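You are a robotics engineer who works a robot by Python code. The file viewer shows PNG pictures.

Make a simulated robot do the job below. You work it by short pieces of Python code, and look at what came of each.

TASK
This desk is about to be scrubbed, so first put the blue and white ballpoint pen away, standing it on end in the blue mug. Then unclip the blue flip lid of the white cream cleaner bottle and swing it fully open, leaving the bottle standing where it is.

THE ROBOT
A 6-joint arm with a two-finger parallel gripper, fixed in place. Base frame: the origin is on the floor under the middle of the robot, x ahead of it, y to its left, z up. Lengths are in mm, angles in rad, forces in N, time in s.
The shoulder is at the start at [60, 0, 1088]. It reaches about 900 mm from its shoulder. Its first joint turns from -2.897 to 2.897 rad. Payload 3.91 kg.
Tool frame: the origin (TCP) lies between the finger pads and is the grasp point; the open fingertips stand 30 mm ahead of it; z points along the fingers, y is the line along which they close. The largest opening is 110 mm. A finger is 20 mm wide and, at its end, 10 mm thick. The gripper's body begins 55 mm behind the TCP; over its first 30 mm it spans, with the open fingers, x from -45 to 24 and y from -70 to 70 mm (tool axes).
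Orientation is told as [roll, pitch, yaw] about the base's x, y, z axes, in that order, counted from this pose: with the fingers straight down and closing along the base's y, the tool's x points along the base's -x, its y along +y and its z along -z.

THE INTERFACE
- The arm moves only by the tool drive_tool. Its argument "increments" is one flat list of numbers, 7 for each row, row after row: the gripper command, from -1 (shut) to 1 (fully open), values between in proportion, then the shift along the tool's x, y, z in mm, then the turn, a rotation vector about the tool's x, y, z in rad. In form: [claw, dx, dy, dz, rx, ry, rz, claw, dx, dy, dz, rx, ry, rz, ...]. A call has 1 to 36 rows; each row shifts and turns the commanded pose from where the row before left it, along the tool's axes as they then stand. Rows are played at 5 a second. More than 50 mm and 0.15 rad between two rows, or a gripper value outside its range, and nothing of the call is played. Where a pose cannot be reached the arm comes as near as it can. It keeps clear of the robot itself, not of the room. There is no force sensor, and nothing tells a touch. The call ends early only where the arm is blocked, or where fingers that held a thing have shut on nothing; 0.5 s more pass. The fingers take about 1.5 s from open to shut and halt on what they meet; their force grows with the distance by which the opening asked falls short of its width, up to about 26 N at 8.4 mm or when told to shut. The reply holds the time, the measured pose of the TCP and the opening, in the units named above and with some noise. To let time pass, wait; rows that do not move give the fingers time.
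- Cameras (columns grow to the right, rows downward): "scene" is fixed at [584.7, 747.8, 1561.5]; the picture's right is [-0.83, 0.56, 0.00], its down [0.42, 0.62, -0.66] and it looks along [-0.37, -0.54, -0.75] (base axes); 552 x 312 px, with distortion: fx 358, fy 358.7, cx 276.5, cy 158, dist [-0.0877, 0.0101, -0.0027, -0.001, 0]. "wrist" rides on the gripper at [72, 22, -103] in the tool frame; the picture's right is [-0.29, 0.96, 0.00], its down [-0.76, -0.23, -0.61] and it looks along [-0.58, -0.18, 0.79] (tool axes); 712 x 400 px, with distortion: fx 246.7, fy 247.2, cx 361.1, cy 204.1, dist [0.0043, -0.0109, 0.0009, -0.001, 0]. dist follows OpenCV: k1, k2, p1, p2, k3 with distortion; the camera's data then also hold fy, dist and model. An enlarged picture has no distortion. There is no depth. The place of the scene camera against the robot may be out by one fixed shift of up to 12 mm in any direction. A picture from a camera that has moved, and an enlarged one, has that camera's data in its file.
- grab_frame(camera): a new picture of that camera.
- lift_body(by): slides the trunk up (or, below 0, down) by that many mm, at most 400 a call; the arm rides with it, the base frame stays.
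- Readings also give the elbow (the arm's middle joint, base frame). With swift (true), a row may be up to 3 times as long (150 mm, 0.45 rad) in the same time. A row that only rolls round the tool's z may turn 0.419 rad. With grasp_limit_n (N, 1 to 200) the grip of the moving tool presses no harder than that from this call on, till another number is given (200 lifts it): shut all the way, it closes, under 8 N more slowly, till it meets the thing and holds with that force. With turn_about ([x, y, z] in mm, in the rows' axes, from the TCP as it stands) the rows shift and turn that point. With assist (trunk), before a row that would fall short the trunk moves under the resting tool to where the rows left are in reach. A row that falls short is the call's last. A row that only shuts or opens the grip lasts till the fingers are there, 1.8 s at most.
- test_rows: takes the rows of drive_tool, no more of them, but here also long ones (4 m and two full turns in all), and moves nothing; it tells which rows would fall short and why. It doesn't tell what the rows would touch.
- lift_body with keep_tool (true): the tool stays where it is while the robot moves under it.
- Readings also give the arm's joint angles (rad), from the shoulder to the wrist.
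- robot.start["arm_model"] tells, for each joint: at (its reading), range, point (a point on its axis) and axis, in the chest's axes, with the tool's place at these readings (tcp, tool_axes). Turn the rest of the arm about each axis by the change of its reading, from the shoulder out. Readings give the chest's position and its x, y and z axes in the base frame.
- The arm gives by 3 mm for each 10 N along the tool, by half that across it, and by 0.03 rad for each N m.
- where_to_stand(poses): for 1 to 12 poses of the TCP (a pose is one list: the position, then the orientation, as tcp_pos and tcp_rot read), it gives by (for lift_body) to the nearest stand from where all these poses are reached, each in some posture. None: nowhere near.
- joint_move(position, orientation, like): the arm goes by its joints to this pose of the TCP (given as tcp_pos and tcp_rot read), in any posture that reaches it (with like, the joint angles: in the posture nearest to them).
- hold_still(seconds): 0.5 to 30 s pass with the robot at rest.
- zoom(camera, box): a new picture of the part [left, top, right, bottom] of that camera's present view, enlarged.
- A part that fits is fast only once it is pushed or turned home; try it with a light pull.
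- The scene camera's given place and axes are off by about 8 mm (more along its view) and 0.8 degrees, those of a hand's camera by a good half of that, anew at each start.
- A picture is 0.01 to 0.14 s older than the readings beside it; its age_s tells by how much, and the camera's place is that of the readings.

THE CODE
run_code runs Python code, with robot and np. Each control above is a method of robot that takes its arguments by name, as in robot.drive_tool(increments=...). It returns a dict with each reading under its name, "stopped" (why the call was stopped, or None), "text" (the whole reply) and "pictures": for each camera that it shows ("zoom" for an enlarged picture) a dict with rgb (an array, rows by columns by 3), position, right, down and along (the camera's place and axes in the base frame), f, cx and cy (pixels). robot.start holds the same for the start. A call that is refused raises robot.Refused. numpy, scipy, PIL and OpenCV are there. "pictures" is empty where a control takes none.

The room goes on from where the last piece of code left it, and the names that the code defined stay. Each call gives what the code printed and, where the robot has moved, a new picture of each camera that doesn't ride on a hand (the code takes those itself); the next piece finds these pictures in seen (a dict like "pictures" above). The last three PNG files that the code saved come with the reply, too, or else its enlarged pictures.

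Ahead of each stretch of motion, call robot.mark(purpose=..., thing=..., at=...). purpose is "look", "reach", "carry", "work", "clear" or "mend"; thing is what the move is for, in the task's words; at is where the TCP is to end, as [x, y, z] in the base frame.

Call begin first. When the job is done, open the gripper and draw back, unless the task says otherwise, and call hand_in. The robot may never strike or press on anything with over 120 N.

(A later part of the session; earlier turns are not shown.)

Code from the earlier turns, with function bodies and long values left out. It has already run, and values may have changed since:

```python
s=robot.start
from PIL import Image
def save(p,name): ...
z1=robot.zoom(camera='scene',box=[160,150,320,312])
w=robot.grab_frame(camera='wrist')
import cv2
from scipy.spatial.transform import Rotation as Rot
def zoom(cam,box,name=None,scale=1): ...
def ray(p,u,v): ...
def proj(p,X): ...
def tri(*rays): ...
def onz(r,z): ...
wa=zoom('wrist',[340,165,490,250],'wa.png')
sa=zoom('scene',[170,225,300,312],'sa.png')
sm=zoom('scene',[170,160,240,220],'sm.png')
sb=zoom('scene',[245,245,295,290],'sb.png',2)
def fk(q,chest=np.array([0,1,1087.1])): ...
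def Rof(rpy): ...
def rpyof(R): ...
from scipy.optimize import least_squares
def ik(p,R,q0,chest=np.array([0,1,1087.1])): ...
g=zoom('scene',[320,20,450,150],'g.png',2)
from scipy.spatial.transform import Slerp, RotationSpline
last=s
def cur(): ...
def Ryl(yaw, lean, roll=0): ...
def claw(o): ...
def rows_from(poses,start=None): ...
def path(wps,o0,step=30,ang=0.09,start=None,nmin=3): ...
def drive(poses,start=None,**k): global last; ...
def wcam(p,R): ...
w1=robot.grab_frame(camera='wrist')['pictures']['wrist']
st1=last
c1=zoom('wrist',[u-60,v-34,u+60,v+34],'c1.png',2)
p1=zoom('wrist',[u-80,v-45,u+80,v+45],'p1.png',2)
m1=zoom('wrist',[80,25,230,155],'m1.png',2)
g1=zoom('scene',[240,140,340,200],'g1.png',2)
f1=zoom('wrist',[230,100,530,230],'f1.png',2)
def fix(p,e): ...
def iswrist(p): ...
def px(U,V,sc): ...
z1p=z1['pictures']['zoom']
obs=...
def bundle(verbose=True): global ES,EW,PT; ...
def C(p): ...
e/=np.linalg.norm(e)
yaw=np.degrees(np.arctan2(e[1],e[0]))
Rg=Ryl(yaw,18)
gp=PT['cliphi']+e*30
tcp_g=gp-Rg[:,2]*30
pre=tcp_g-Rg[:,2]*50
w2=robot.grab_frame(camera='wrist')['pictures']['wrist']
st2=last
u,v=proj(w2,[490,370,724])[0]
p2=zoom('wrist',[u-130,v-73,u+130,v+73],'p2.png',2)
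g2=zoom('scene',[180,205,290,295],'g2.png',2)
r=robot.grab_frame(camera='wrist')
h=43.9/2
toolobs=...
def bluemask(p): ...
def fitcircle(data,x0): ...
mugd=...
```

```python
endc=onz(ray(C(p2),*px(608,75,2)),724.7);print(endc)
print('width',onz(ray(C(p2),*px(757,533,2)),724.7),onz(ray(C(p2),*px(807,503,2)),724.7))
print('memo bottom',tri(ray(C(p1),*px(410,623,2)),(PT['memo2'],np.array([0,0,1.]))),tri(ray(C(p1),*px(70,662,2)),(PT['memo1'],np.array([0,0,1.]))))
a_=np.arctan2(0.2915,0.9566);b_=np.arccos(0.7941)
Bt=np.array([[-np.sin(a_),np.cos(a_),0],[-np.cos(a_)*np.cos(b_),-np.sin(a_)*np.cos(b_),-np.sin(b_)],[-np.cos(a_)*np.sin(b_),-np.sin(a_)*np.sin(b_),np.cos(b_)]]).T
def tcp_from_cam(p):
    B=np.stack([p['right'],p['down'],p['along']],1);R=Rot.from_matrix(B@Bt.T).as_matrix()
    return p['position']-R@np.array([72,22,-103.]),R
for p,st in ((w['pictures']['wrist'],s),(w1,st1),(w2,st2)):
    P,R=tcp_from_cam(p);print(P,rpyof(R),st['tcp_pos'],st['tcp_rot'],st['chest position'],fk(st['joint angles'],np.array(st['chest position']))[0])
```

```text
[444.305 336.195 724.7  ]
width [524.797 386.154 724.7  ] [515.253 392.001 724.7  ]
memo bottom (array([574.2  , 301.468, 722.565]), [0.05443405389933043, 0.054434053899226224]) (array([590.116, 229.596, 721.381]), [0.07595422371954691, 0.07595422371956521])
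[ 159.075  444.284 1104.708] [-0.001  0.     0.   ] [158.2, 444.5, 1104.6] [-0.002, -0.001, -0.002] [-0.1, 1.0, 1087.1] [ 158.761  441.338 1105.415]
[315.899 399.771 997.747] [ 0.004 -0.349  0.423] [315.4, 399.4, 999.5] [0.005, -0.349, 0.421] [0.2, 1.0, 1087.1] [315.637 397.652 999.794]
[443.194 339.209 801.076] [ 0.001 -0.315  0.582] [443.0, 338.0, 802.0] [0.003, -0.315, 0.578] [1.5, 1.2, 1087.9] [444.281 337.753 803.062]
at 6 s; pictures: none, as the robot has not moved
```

```python
e=PT['tip']-endc;e[2]=0;Lpen=np.linalg.norm(e);e/=Lpen;yaw=np.degrees(np.arctan2(e[1],e[0]))
Rg=Ryl(yaw,18);gp=endc+e*28;gp[2]=724.3
tcp_g=gp-Rg[:,2]*30
def cur2(p):
    P,R=tcp_from_cam(p);P2,R2=cur();return (P+P2)/2,Rot.from_matrix([R,R2]).mean().as_matrix()
S=cur2(w2)
print(tcp_g,yaw,Lpen)
robot.mark(purpose='reach',thing='blue and white ballpoint pen',at=[float(x) for x in tcp_g])
drive(path([(tcp_g,Rg,28)],44,step=20,start=S)+[(tcp_g,Rg,0)],start=S,grasp_limit_n=18)
w3=robot.grab_frame(camera='wrist')['pictures']['wrist'];st3=last
print(tcp_from_cam(w3)[0])
p3=zoom('wrist',[260,110,500,245],'p3.png',2)
g3=zoom('scene',[180,225,260,295],'g3.png',2)
```

```text
[459.69  346.878 752.832] 34.77674483173581 136.13968219988774
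{'time': 8.4, 'tcp_pos': [460.4, 346.8, 754.0], 'tcp_rot': [-0.004, -0.311, 0.605], 'opening': 8.9, 'joint angles': [-0.73, 1.176, 0.0, 1.442, -0.201, 0.218, 0.312], 'stopped': None}
[461.532 346.775 753.094]
at 8 s; pictures: scene, p3.png, g3.png
```

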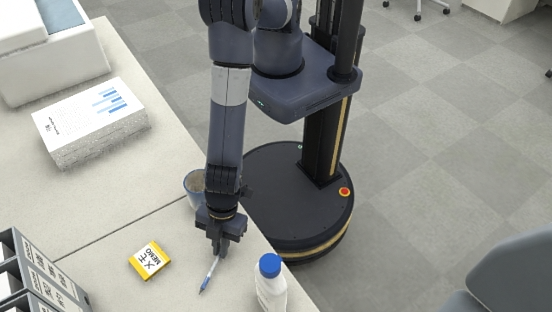

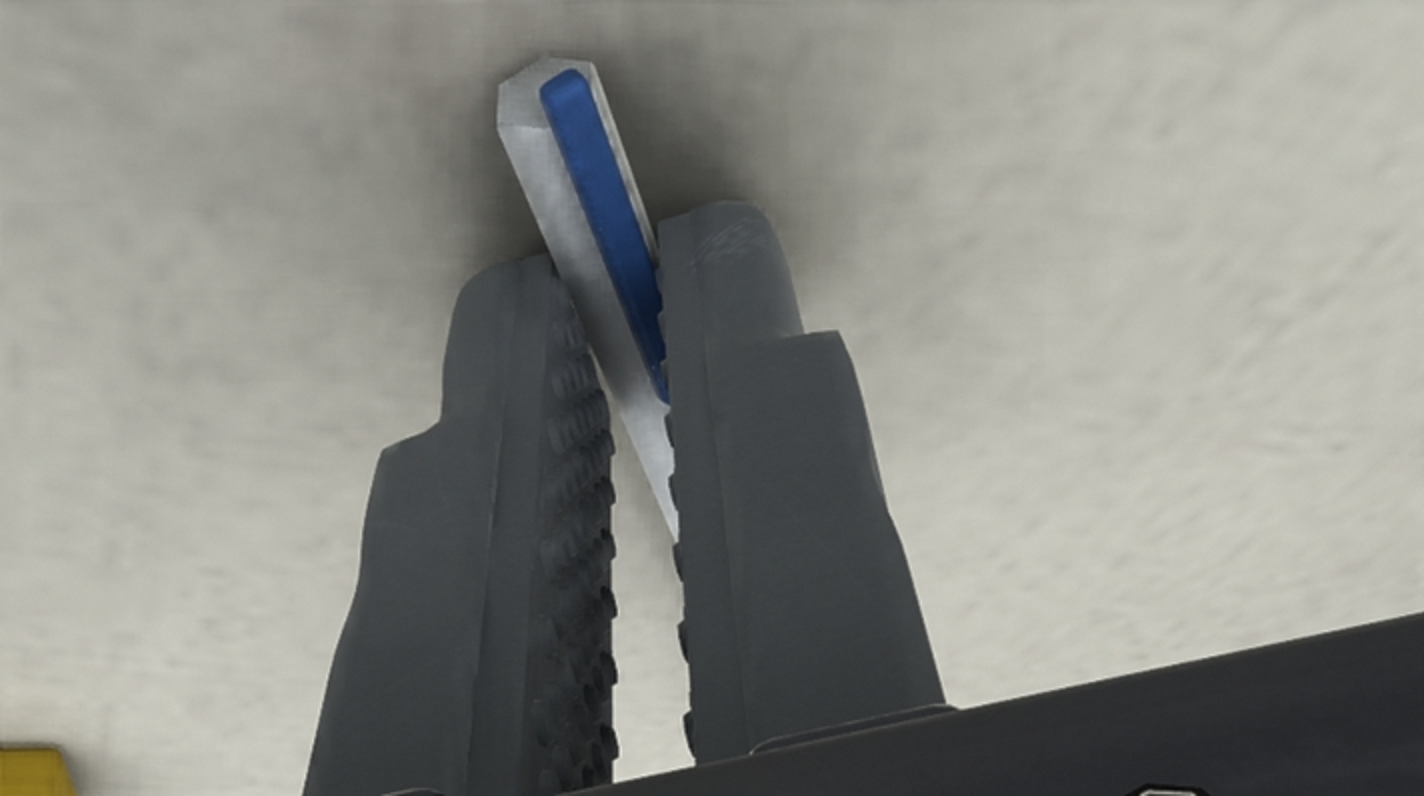

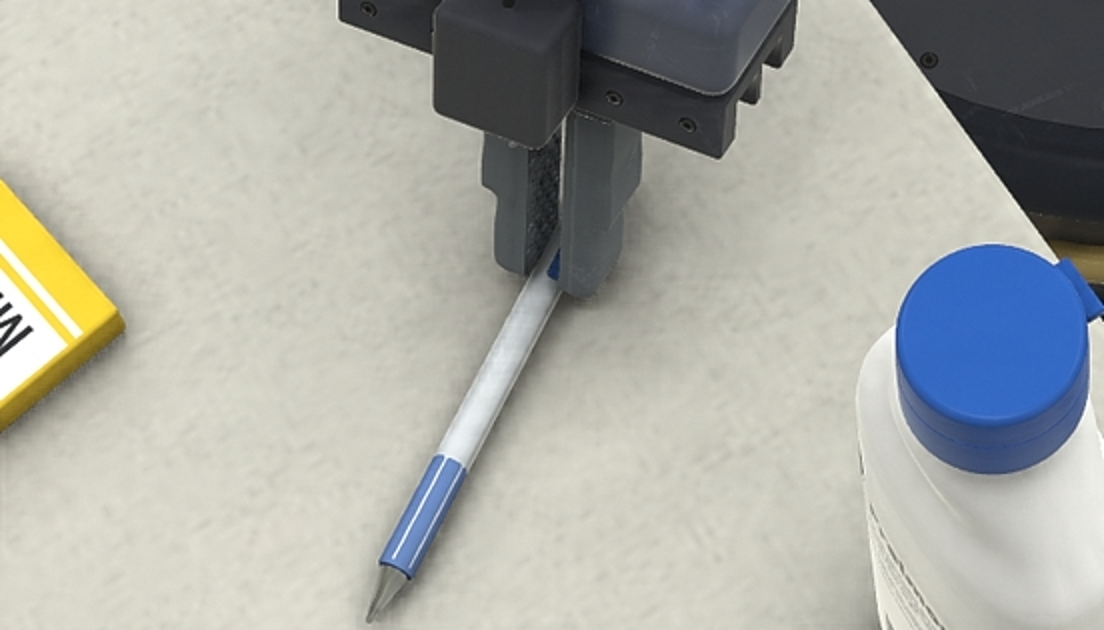

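```python
S=cur2(w3)
tipw=onz(ray(C(g3),*px(368,622,2)),724.7);print(tipw)
tip_t=S[1].T@(tipw-S[0]);print(tip_t)
mug=np.array([426.6,189.2,812])
for z in (722,726,730,735): print(z,np.linalg.norm(onz(ray(C(sm),265,153),z)[:2]-mug[:2]))
def bytip(t,R,o=0): return (np.array(t,float)-R@tip_t,R,o)
yp=55;dp=np.array([np.cos(np.radians(yp)),np.sin(np.radians(yp)),0]);Rp=Ryl(yp,-52)
over=mug-12*dp+[0,0,18]
ps=path([bytip(tipw+[0,-2,30],Ryl(yaw,14)),bytip([520,335,812],Ryl(42,-18)),bytip([460,235,836],Ryl(51,-44)),bytip(over,Rp)],0,step=30,ang=0.11,start=S)
for P,R,o in ps: print(P,P+R@tip_t)
t=robot.test_rows(increments=rows_from(ps,S));print(t['text'])
```

```text
[556.628 412.075 724.7  ]
[-101.41    -0.52    62.941]
722 39.29851385098973
726 36.26671287855036
730 33.237466556162126
735 29.45570181315992
[461.647 346.694 763.74 ] [556.83  411.774 732.909]
[462.827 346.08  783.284] [556.964 410.695 748.515]
[462.993 343.187 808.55 ] [553.285 407.205 763.885]
[462.946 334.94  832.44 ] [547.691 397.71  776.547]
[462.86  322.752 854.804] [541.205 383.432 788.278]
[462.734 308.341 875.118] [533.899 366.113 798.674]
[462.568 293.427 892.86 ] [525.854 347.504 807.324]
[462.236 279.571 907.769] [517.206 329.164 814.15 ]
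[460.065 265.675 922.507] [506.69  309.908 821.932]
[455.831 250.778 936.188] [493.86  288.889 829.665]
[449.915 234.465 946.612] [479.194 265.761 835.216]
[442.697 216.318 951.577] [463.17  240.184 836.437]
[430.811 194.729 951.448] [444.609 211.808 834.129]
[418.465 177.903 950.061] [428.234 190.441 831.768]
[411.929 169.154 948.663] [419.717 179.37  830.   ]
every row is in reach
at 8 s; pictures: scene
```

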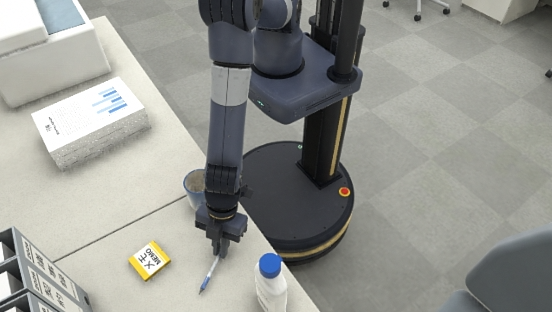

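```python
fin=mug+3*dp;fin[2]=730
robot.mark(purpose='carry',thing='blue and white ballpoint pen',at=[float(x) for x in bytip(fin,Rp)[0]])
drive(ps,start=S)
w4=robot.grab_frame(camera='wrist')['pictures']['wrist'];st4=last;save(w4,'w4.png')
S=cur2(w4);print(S[0],S[0]+S[1]@tip_t)
g4=zoom('scene',[140,100,260,220],'g4.png',2)
print(2*proj(C(g4),S[0]+S[1]@tip_t))
p4=zoom('wrist',[260,110,500,245],'p4.png',2)
```

```text
{'time': 11.8, 'tcp_pos': [412.3, 169.9, 947.7], 'tcp_rot': [0.0, 0.905, 0.966], 'opening': 8.9, 'joint angles': [-0.595, 1.005, 0.0, 1.241, -0.293, 1.759, -0.291], 'stopped': None}
[412.24  169.432 947.16 ] [420.099 179.862 828.521]
[[546.992 381.526]]
at 12 s; pictures: scene, w4.png, g4.png, p4.png
```

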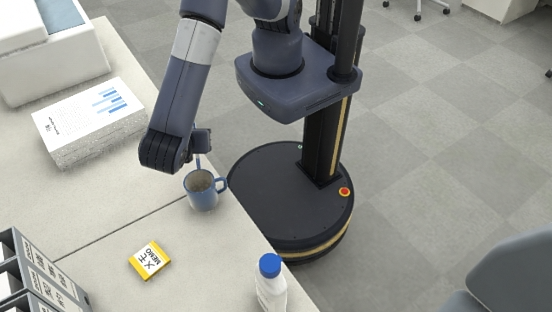

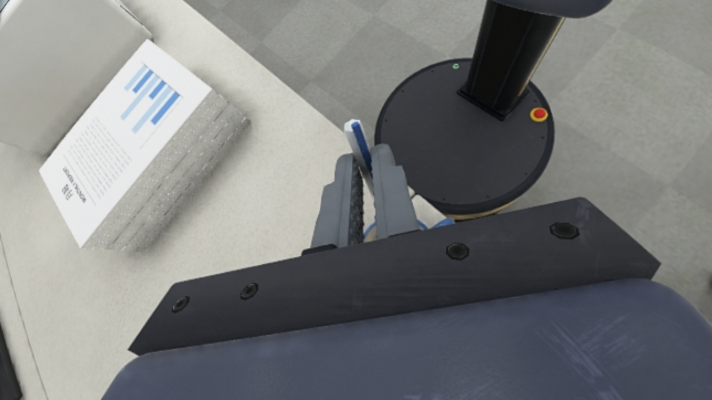

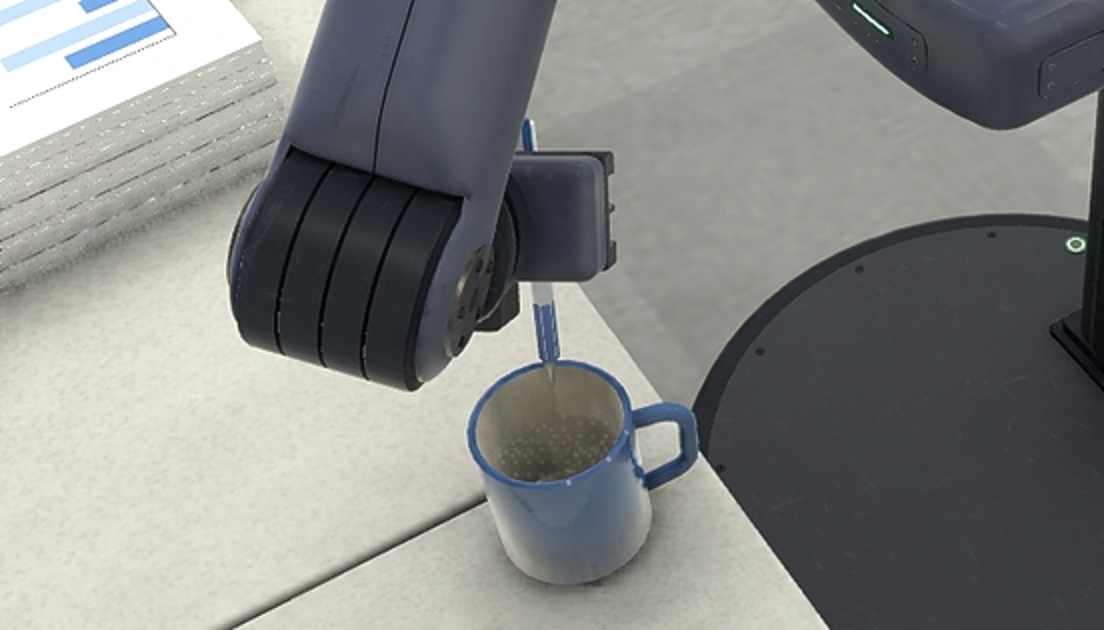

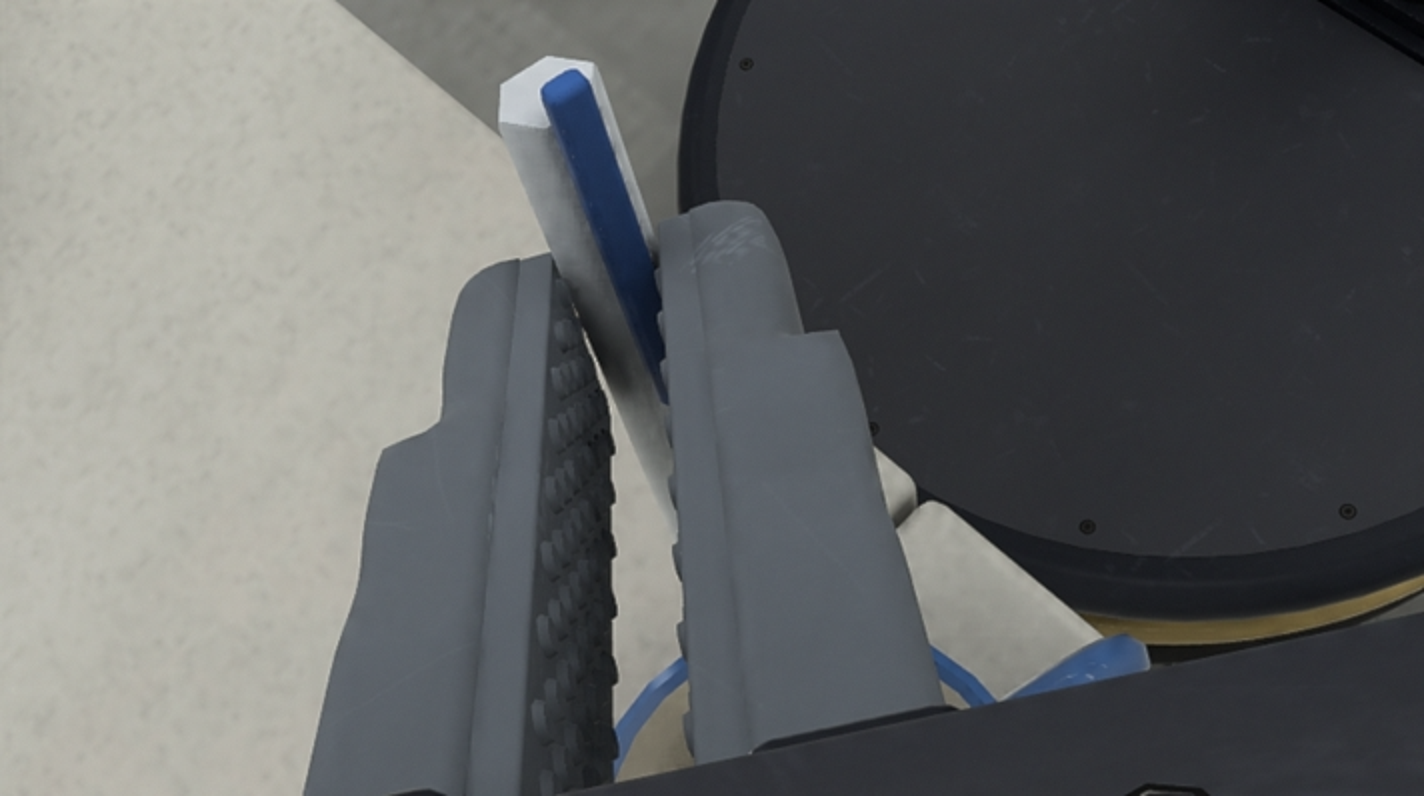

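```python
fin[2]=729.5
drive(path([bytip(fin,Rp)],0,step=22,start=S),start=S)
w5=robot.grab_frame(camera='wrist')['pictures']['wrist'];st5=last;save(w5,'w5.png')
S=cur2(w5);print(S[0],S[0]+S[1]@tip_t)
p5=zoom('wrist',[260,110,500,245],'p5.png',2)
```

```text
{'time': 13.6, 'tcp_pos': [422.1, 181.3, 850.0], 'tcp_rot': [-0.001, 0.912, 0.955], 'opening': 8.9, 'joint angles': [-0.602, 1.239, 0.0, 1.117, -0.278, 1.66, -0.248], 'stopped': None}
[422.119 181.7   849.167] [429.734 191.541 730.461]
at 14 s; pictures: scene, w5.png, p5.png
```

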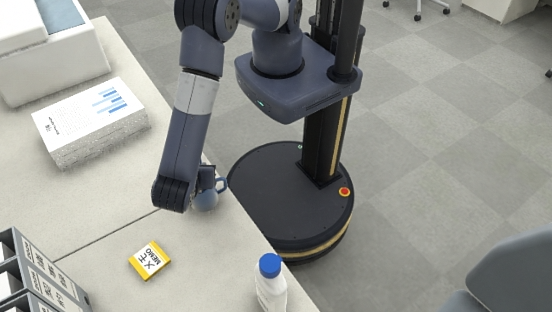

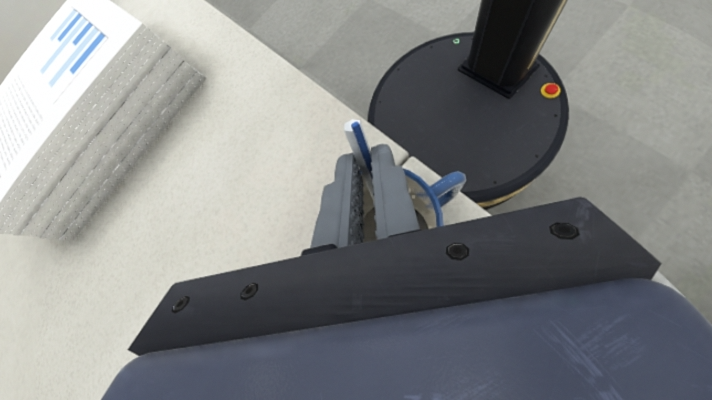

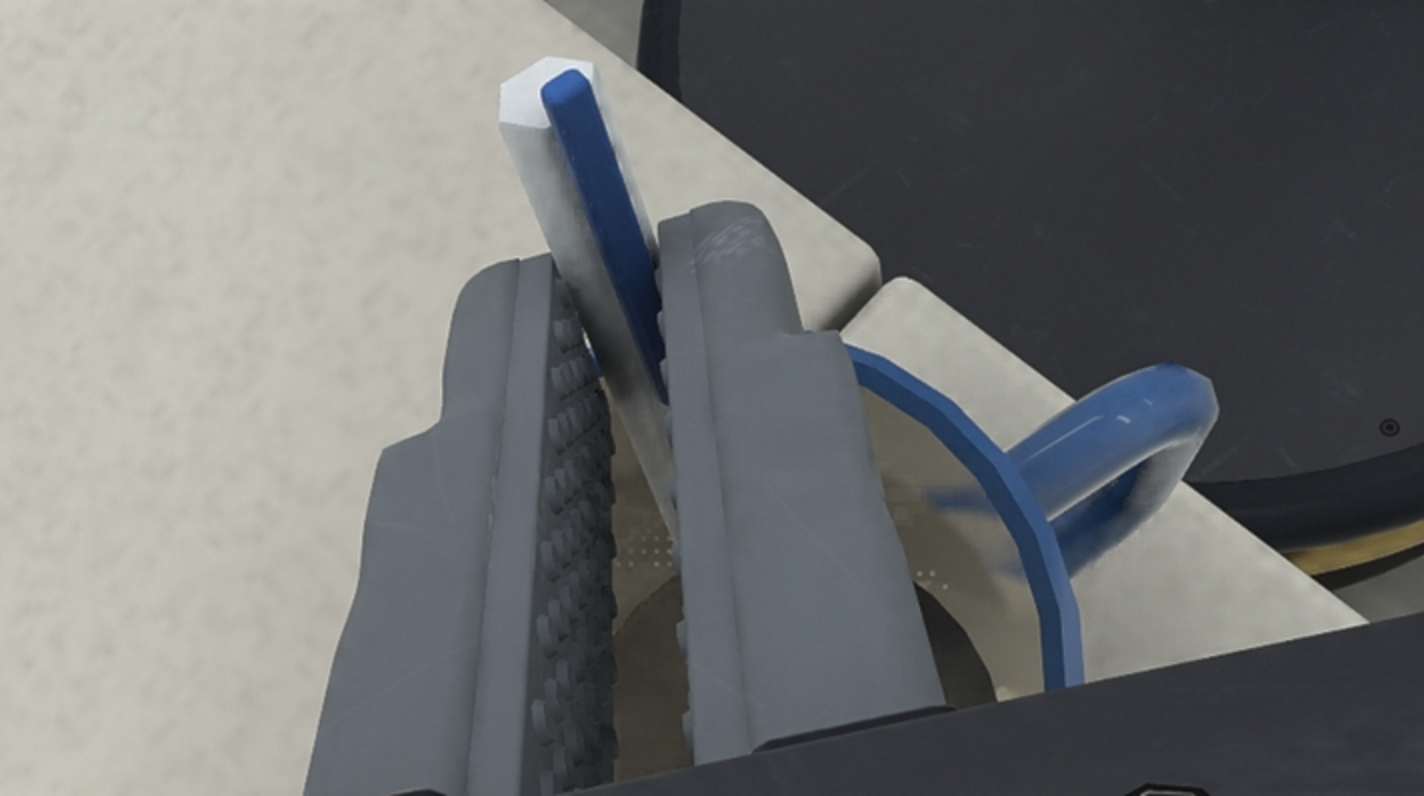

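```python
def outline(p):
    m=bluemask(p);cs,_=cv2.findContours(m,cv2.RETR_EXTERNAL,cv2.CHAIN_APPROX_NONE);return max(cs,key=cv2.contourArea)[:,0].astype(float)
th=np.linspace(0,2*np.pi,120,endpoint=False)
def ring(x,y,z,r): return np.stack([x+r*np.cos(th),y+r*np.sin(th),np.full_like(th,z)],1)
def capfit(pics,x0=[433,519,913,938,20.3]):
    O=[outline(p)[::4] for p in pics]
    def f(x):
        pts=np.vstack([ring(x[0],x[1],x[2],x[4]),ring(x[0],x[1],x[3]-1.5,x[4]),ring(x[0],x[1],x[3]-.44,x[4]-.44),ring(x[0],x[1],x[3],x[4]-1.5)]);r=[]
        for p,o in zip(pics,O):
            c=C(p);h=cv2.convexHull(proj(c,pts).astype(np.float32));k=((pts[0]-c['position'])@c['along'])/c['f']
            r+=[k*(cv2.pointPolygonTest(h,(float(a),float(b)),True)-.5) for a,b in o]
        return np.array(r)
    r=least_squares(f,x0,loss='cauchy',f_scale=0.2,diff_step=1e-4);return r.x,np.median(np.abs(r.fun))
cap,err=capfit([c1,sb]);print(cap,err)
def oncyl(r,c,rad):
    o,d=r;a=d[:2]@d[:2];b=2*d[:2]@(o[:2]-c[:2]);cc=(o[:2]-c[:2])@(o[:2]-c[:2])-rad**2
    return o+d*(-b-np.sqrt(b*b-4*a*cc))/2/a
for uv in [(660,272),(720,238),(800,208),(835,201)]: print('seam',oncyl(ray(C(c1),*px(*uv,2)),cap,cap[4]))
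for uv in [(460,401),(545,428),(640,400)]: print('seam s',oncyl(ray(C(sb),*px(*uv,2)),cap,cap[4]))
def onx(r,x):
    o,d=r;return o+d*(x-o[0])/d[0]
for uv in [(857,198),(990,199),(850,228),(995,228)]: print('tab',onx(ray(C(c1),*px(*uv,2)),408.4))
def enh(p,box,name,sc=4,gain=1.8):
    a=np.clip(p['rgb'][box[1]:box[3],box[0]:box[2]].astype(float)*gain,0,255).astype(np.uint8)
    Image.fromarray(a).resize((a.shape[1]*sc,a.shape[0]*sc),Image.BICUBIC).save(name)
enh(c1,(260,20,540,270),'e1.png');enh(sb,(180,40,380,250),'e2.png',5,1.5)
```

```text
[430.166 519.26  909.684 933.556  19.66 ] 0.1530572740597799
seam [421.888 501.428 923.503]
seam [416.573 505.057 923.513]
seam [412.31  511.035 923.272]
seam [411.237 513.952 923.272]
seam s [449.342 523.597 919.   ]
seam s [443.075 534.088 922.527]
seam s [431.548 538.871 925.049]
tab [408.4   514.122 925.089]
tab [408.4   527.104 925.099]
tab [408.4   512.337 928.423]
tab [408.4   526.409 928.345]
at 14 s; pictures: e1.png, e2.png
```

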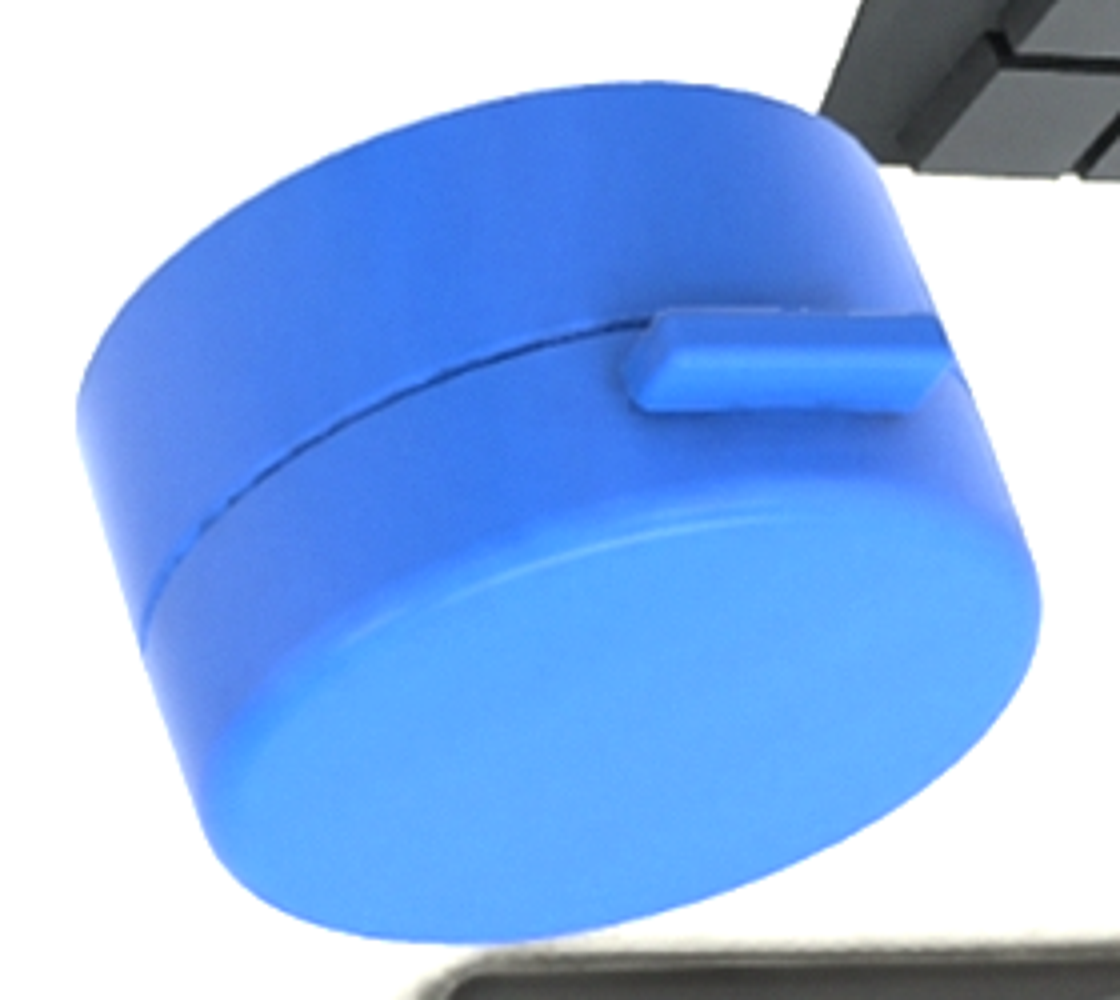

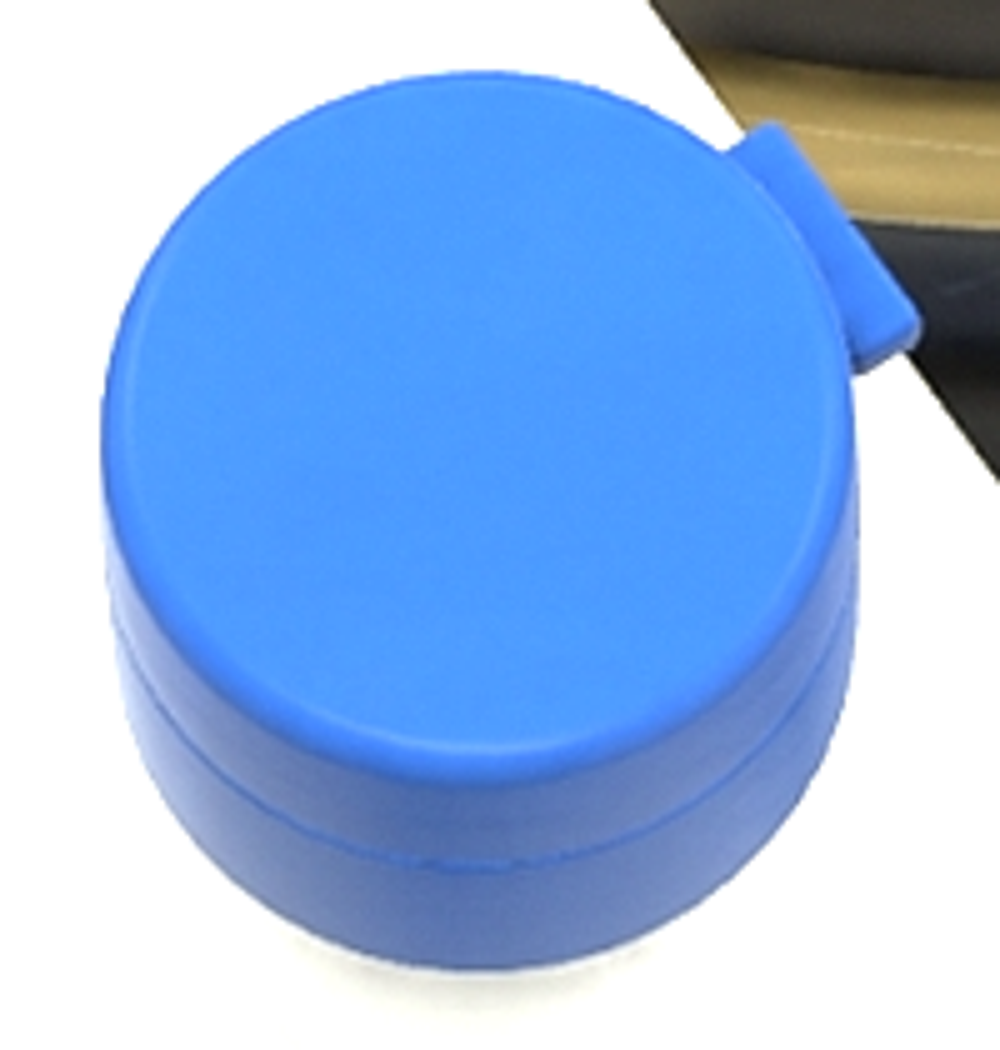

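```python
def Rh(rho):
    r=np.radians(rho);return np.array([[-np.sin(r),0,np.cos(r)],[np.cos(r),0,np.sin(r)],[0,1,0]]).T
P0=S[0]+[0,0,-3]
rel=[(P0,S[1],0),(P0,S[1],32)]
back=P0-S[1][:,2]*45+[0,0,5]
preb=np.array([428,452,936.])
Rm=Slerp([0,1],Rot.from_matrix([S[1],Rh(14)]))(0.5).as_matrix();print(Rm[:,2])
ps=path([(back,S[1],34),([430,335,915],Rm,55),(preb,Rh(14),66)],32,step=30,ang=0.125,start=(P0,S[1]))
q=last['joint angles']
for P,R,o in ps:
    q,e_=ik(P,R,q);print(P,P+30*R[:,2],P-205*R[:,2],q,round(e_,3))
print(len(ps),robot.test_rows(increments=rows_from(rel+ps,S))['text'])
for rho in (14,-20,-50,-80): q,e_=ik(np.array([440,509,935]),Rh(rho),q);print(q,e_)
```

```text
[-0.84   0.378 -0.389]
[427.35  187.884 853.924] [413.679 168.52  835.535] [520.766 320.202 979.584] [-0.608  1.251  0.     1.071 -0.276  1.697 -0.253] 0.0
[437.849 200.082 869.315] [424.178 180.719 850.925] [531.265 332.4   994.974] [-0.615  1.25   0.     1.007 -0.273  1.761 -0.266] 0.0
[442.584 216.039 881.246] [427.917 197.423 862.852] [ 542.812  343.247 1006.933] [-0.619  1.26   0.     0.935 -0.232  1.832 -0.257] 0.0
[442.066 230.287 887.481] [424.764 213.986 869.18 ] [ 560.3    341.68  1012.531] [-0.6    1.281  0.     0.864 -0.131  1.903 -0.212] 0.0
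[441.052 243.67  892.667] [421.4   229.963 874.614] [ 575.337  337.335 1016.034] [-0.58   1.301  0.     0.807 -0.026  1.959 -0.155] 0.0
[439.665 256.334 896.964] [417.986 245.462 879.306] [ 587.809  330.624 1017.626] [-0.56   1.316  0.     0.766  0.084  1.998 -0.088] 0.0
[438.03  268.424 900.531] [414.673 260.586 883.412] [ 597.634  321.981 1017.507] [-0.54   1.328  0.     0.742  0.196  2.018 -0.015] 0.0
[436.271 280.087 903.525] [411.613 275.437 887.081] [ 604.763  311.861 1015.889] [-0.521  1.334  0.     0.734  0.309  2.02   0.058] 0.0
[434.511 291.469 906.106] [408.948 290.113 890.463] [ 609.189  300.736 1013.001] [-0.502  1.335  0.     0.742  0.419  2.005  0.128] 0.0
[432.875 302.716 908.432] [406.816 304.711 893.703] [ 610.944  289.086 1009.082] [-0.484  1.331  0.     0.764  0.527  1.975  0.19 ] 0.0
[431.486 313.974 910.662] [405.347 319.327 896.947] [ 610.102  277.399 1004.384] [-0.468  1.324  0.     0.798  0.631  1.934  0.243] 0.0
[430.47  325.39  912.955] [404.669 334.057 900.338] [606.777 266.163 999.17 ] [-0.454  1.313  0.     0.841  0.732  1.884  0.286] 0.0
[429.94  337.101 915.463] [404.889 348.99  904.013] [601.12  255.854 993.702] [-0.442  1.301  0.     0.891  0.832  1.827  0.319] 0.0
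[429.613 348.897 918.026] [405.714 363.869 907.794] [592.924 246.591 987.941] [-0.434  1.287  0.     0.947  0.932  1.766  0.341] 0.0
[429.308 360.628 920.507] [406.945 378.495 911.526] [582.122 238.534 981.874] [-0.429  1.271  0.     1.01   1.033  1.702  0.353] 0.0
[429.027 372.291 922.894] [408.561 392.825 915.178] [568.876 231.978 975.615] [-0.428  1.255  0.     1.076  1.138  1.637  0.353] 0.0
[428.773 383.886 925.175] [410.538 406.817 918.72 ] [553.382 227.195 969.282] [-0.432  1.24   0.     1.145  1.248  1.573  0.343] 0.0
[428.55  395.413 927.339] [412.845 420.436 922.122] [535.869 224.426 962.991] [-0.441  1.225  0.     1.215  1.367  1.513  0.323] 0.0
[428.36  406.871 929.375] [415.447 433.65  925.353] [516.599 223.886 956.858] [-0.457  1.213  0.     1.283  1.494  1.458  0.295] 0.0
[428.207 418.259 931.27 ] [418.307 446.431 928.384] [495.858 225.751 950.992] [-0.479  1.202  0.     1.349  1.633  1.412  0.259] 0.0
[428.094 429.577 933.014] [421.383 458.76  931.187] [473.957 230.164 945.498] [-0.508  1.194  0.     1.41   1.783  1.374  0.218] 0.0
[428.024 440.824 934.595] [424.629 470.619 933.734] [451.225 237.226 940.472] [-0.546  1.188  0.     1.465  1.944  1.346  0.175] 0.0
[428.003 448.283 935.552] [426.865 478.26  935.278] [435.775 243.439 937.424] [-0.575  1.186  0.     1.497  2.057  1.333  0.146] 0.0
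[428. 452. 936.] [428. 482. 936.] [428. 247. 936.] [-0.592  1.185  0.     1.512  2.116  1.327  0.132] 0.0
24 every row is in reach
[-0.675  1.236  0.     1.346  2.166  1.231  0.211] 1.4644467839310295e-15
[-0.675  1.236  0.     1.346  2.166  1.231  0.804] 4.292155316120668e-10
[-0.675  1.236  0.     1.346  2.166  1.231  1.328] 2.395716479344355e-10
[-0.675  1.236  0.     1.346  2.166  1.231  1.851] 2.329748450932045e-10
at 14 s; pictures: scene
```

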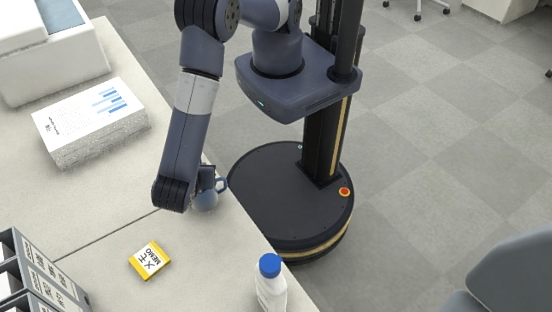

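```python
robot.mark(purpose='clear',thing='blue and white ballpoint pen',at=[float(x) for x in back])
drive(rel+path([(back,S[1],36)],32,step=30,start=(P0,S[1])),start=S)
w6=robot.grab_frame(camera='wrist')['pictures']['wrist'];st6=last;save(w6,'w6.png')
S=cur2(w6);print(S[0])
p6=zoom('wrist',[260,80,500,245],'p6.png',2)
```

```text
{'time': 15.6, 'tcp_pos': [440.2, 210.1, 878.6], 'tcp_rot': [-0.001, 0.913, 0.955], 'opening': 34.9, 'joint angles': [-0.623, 1.244, 0.0, 0.981, -0.267, 1.792, -0.269], 'stopped': None}
[440.894 210.222 878.198]
at 16 s; pictures: scene, w6.png, p6.png
```

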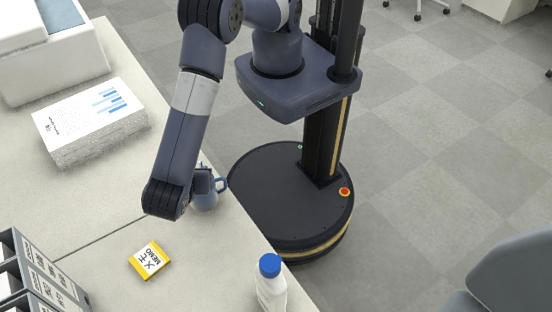

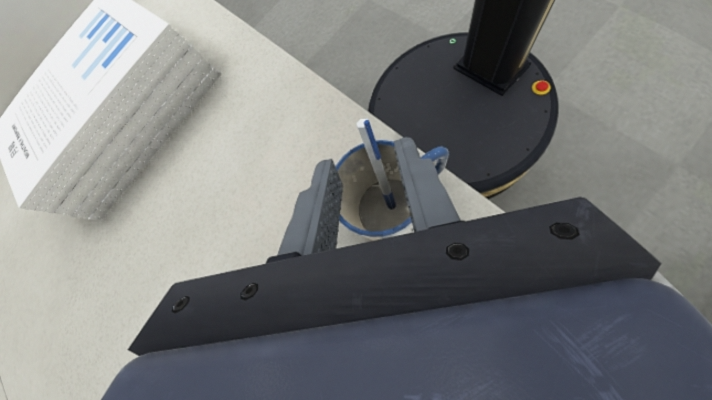

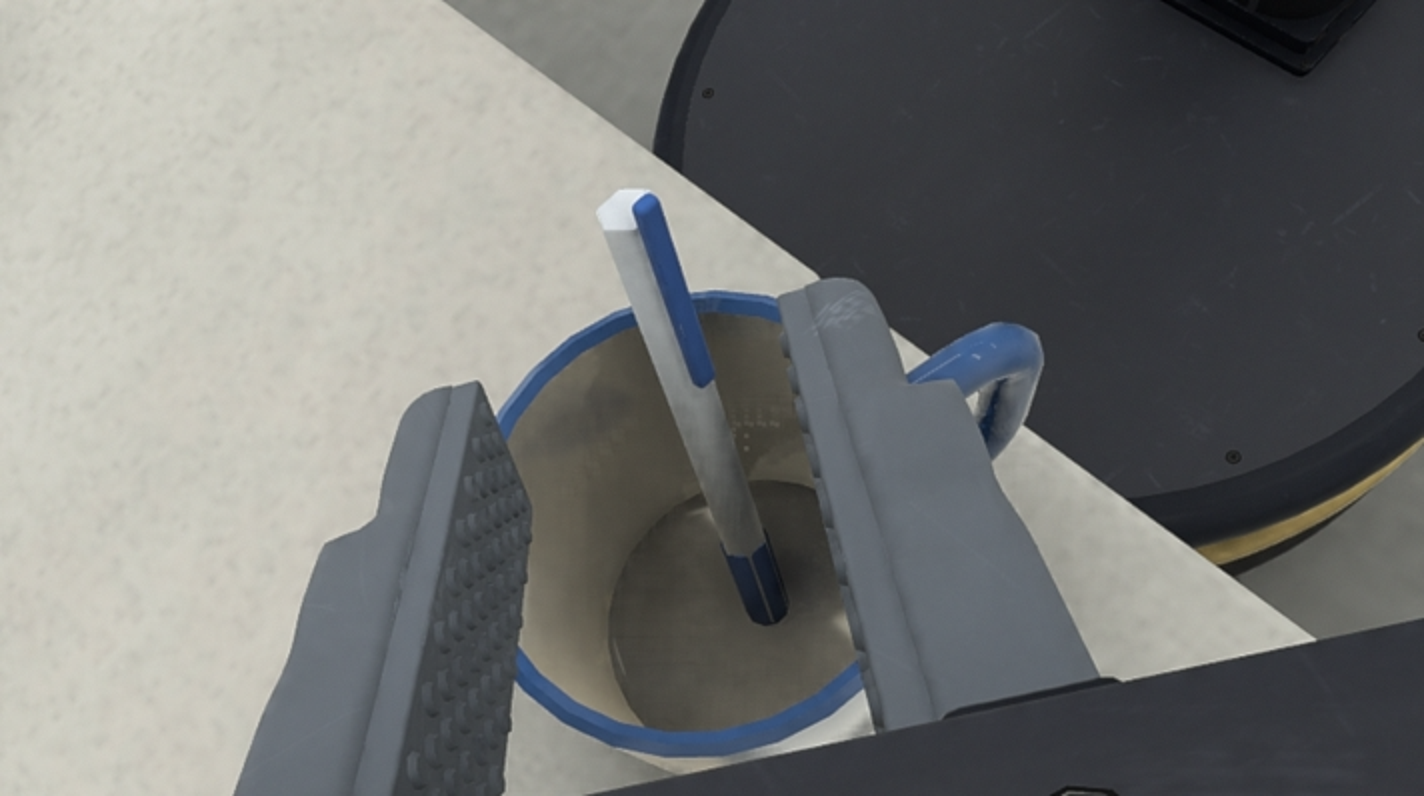

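```python
ax=np.cross(Rm[:,2],[0,0,-1]);ax/=np.linalg.norm(ax)
Rm2=Rot.from_rotvec(ax*np.radians(10)).as_matrix()@Rm
preb=np.array([428,458,936.])
ps=path([([420,335,912],Rm2,54),(preb,Rh(14),68)],36,step=30,ang=0.135,start=S)
q=last['joint angles'];mx=0
for P,R,o in ps:
    q,e_=ik(P,R,q);mx=max(mx,q[5])
print(mx,len(ps))
robot.mark(purpose='reach',thing='blue flip lid of the cream cleaner bottle',at=[428,507,934])
drive(ps,start=S)
w7=robot.grab_frame(camera='wrist')['pictures']['wrist'];st7=last;save(w7,'w7.png')
S=cur2(w7);print(S[0],S[1])
u,v=proj(C(w7),[430,519,922])[0]
c7=zoom('wrist',[u-90,v-45,u+90,v+65],'c7.png',2)
g7=zoom('scene',[215,215,315,290],'g7.png',2)
```

```text
1.898020781870015 21
{'time': 20.2, 'tcp_pos': [428.2, 457.2, 938.0], 'tcp_rot': [1.567, 1.326, -0.002], 'opening': 66.9, 'joint angles': [-0.599, 1.183, 0.0, 1.506, 2.119, 1.323, 0.138], 'stopped': None}
[428.159 457.661 937.086] [[-0.243  0.97  -0.001]
 [ 0.001  0.002  1.   ]
 [ 0.97   0.243 -0.002]]
at 20 s; pictures: scene, w7.png, c7.png, g7.png
```

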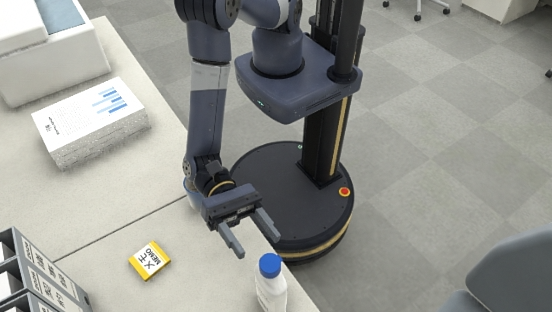

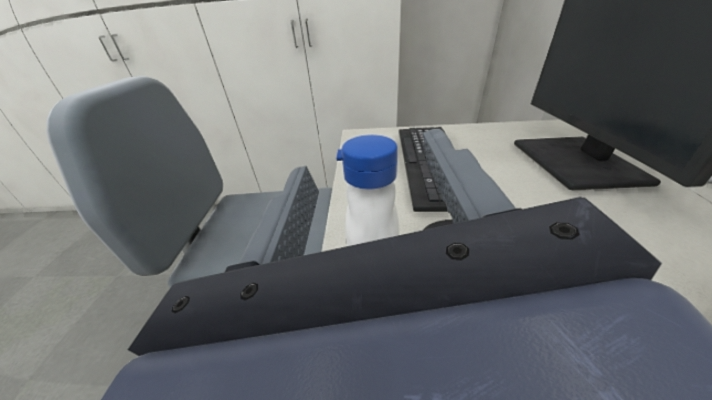

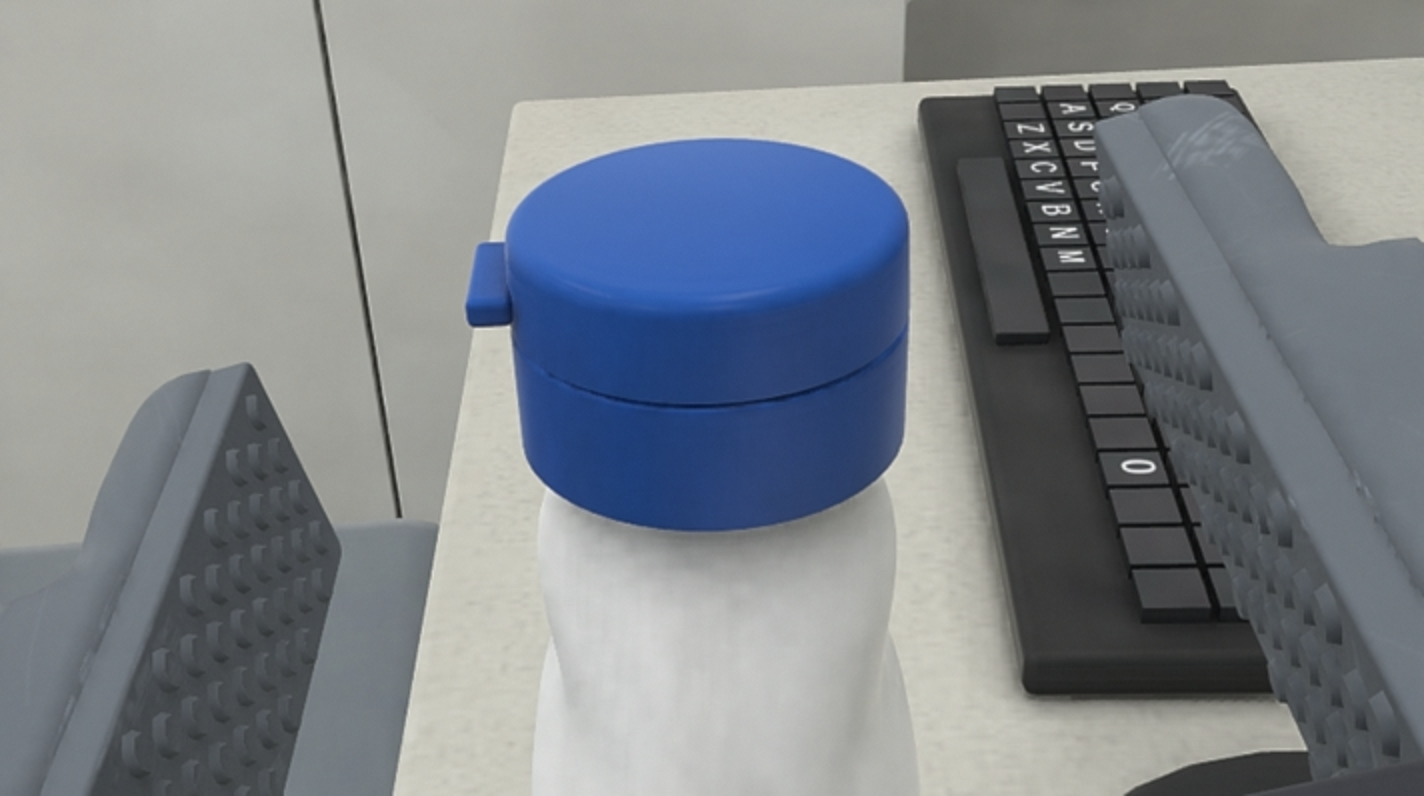

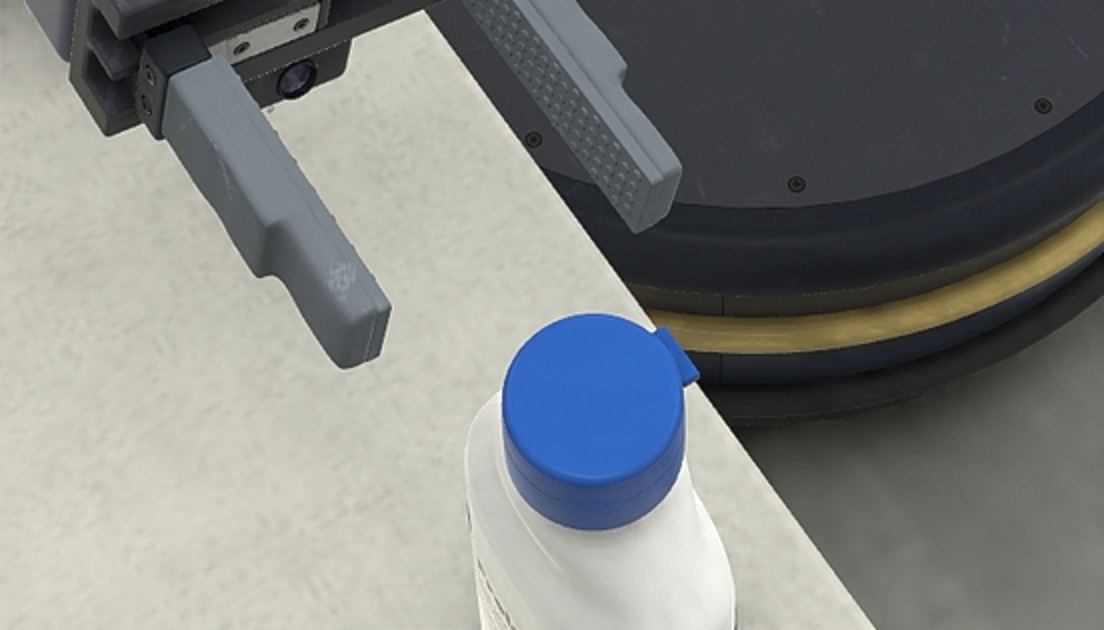

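```python
h=66.9/2
loc={'c7':(c7,[((10,-h,30),(249,363)),((-10,-h,30),(341,548)),((10,h,30),(1096,121))]),
     'g7':(g7,[((10,-h,30),(650,182)),((-10,-h,30),(636,233)),((10,h,30),(390,306)),((-10,h,30),(380,356))])}
sh={}
for k,(p,l) in loc.items():
    d=[]
    for t,uv in l:
        X=S[0]+S[1]@np.array(t);o,dd=ray(C(p),*px(*uv,2));d.append(X-(o+dd*((X-o)@dd)))
    print(k,np.array(d));sh[k]=np.mean(d,0)
def shifted(p,d): c=dict(p);c['position']=p['position']+d;return c
print('raw',capfit([c7,g7],cap),capfit([c7,c1,sb],cap))
c7s=shifted(c7,sh['c7']);g7s=shifted(g7,sh['g7']);sbs=shifted(sb,sh['g7'])
cap2,err=capfit([c7s,sbs],cap);print('local',cap2,err)
for uv in [(570,385),(700,405),(800,393),(870,362)]: print('seam',oncyl(ray(C(c7s),*px(*uv,2)),cap2,cap2[4]))
print('tab',tri(ray(C(c7s),*px(468,303,2)),ray(C(sbs),*px(670,129,2))),tri(ray(C(c7s),*px(477,243,2)),ray(C(sbs),*px(729,208,2))))
def ony(r,y):
    o,d=r;return o+d*(y-o[1])/d[1]
print('tab low',ony(ray(C(c7s),*px(469,326,2)),cap2[1]-7))
```

```text
c7 [[ 1.036  1.004  1.344]
 [ 1.319  0.658  0.499]
 [-0.481  0.481  0.923]]
g7 [[-0.702  1.653 -0.511]
 [ 0.097  1.352 -0.603]
 [-2.495  2.157 -0.478]
 [-1.632  2.169 -0.646]]
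raw (array([429.666, 518.573, 910.745, 934.444,  19.416]), np.float64(0.1163487947213432)) (array([429.602, 518.954, 910.148, 934.058,  19.543]), np.float64(0.20796015572067655))
local [430.27  520.67  910.892 934.744  19.644] 0.08390744374993325
seam [417.102 506.093 924.498]
seam [429.148 501.058 924.675]
seam [438.329 502.755 924.519]
seam [445.208 507.912 924.581]
tab (array([407.283, 514.308, 929.296]), [0.09644065471573744, 0.09644065471576727]) (array([407.175, 527.736, 929.247]), [0.0027880764311841834, 0.002788076431274269])
tab low [407.292 513.67  927.162]
at 20 s; pictures: none, as the robot has not moved
```

```python
gl=np.array([427.6,510,934.2])
robot.mark(purpose='reach',thing='blue flip lid of the cream cleaner bottle',at=[float(x) for x in gl])
drive(path([(gl,Rh(10),54)],67,step=20,start=S),start=S,grasp_limit_n=24)
w8=robot.grab_frame(camera='wrist')['pictures']['wrist'];st8=last
S=cur2(w8);print(S[0],S[1])
c8=zoom('wrist',[280,120,490,240],'c8.png',2)
g8=zoom('scene',[225,235,325,310],'g8.png',2)
```

```text
{'time': 21.7, 'tcp_pos': [427.8, 509.5, 934.4], 'tcp_rot': [1.594, 1.399, 0.022], 'opening': 54.0, 'joint angles': [-0.693, 1.227, 0.0, 1.386, 2.194, 1.248, 0.25], 'stopped': None}
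[427.377 510.36  934.507] [[-0.171  0.985  0.   ]
 [-0.003 -0.001  1.   ]
 [ 0.985  0.171  0.004]]
at 22 s; pictures: scene, c8.png, g8.png
```

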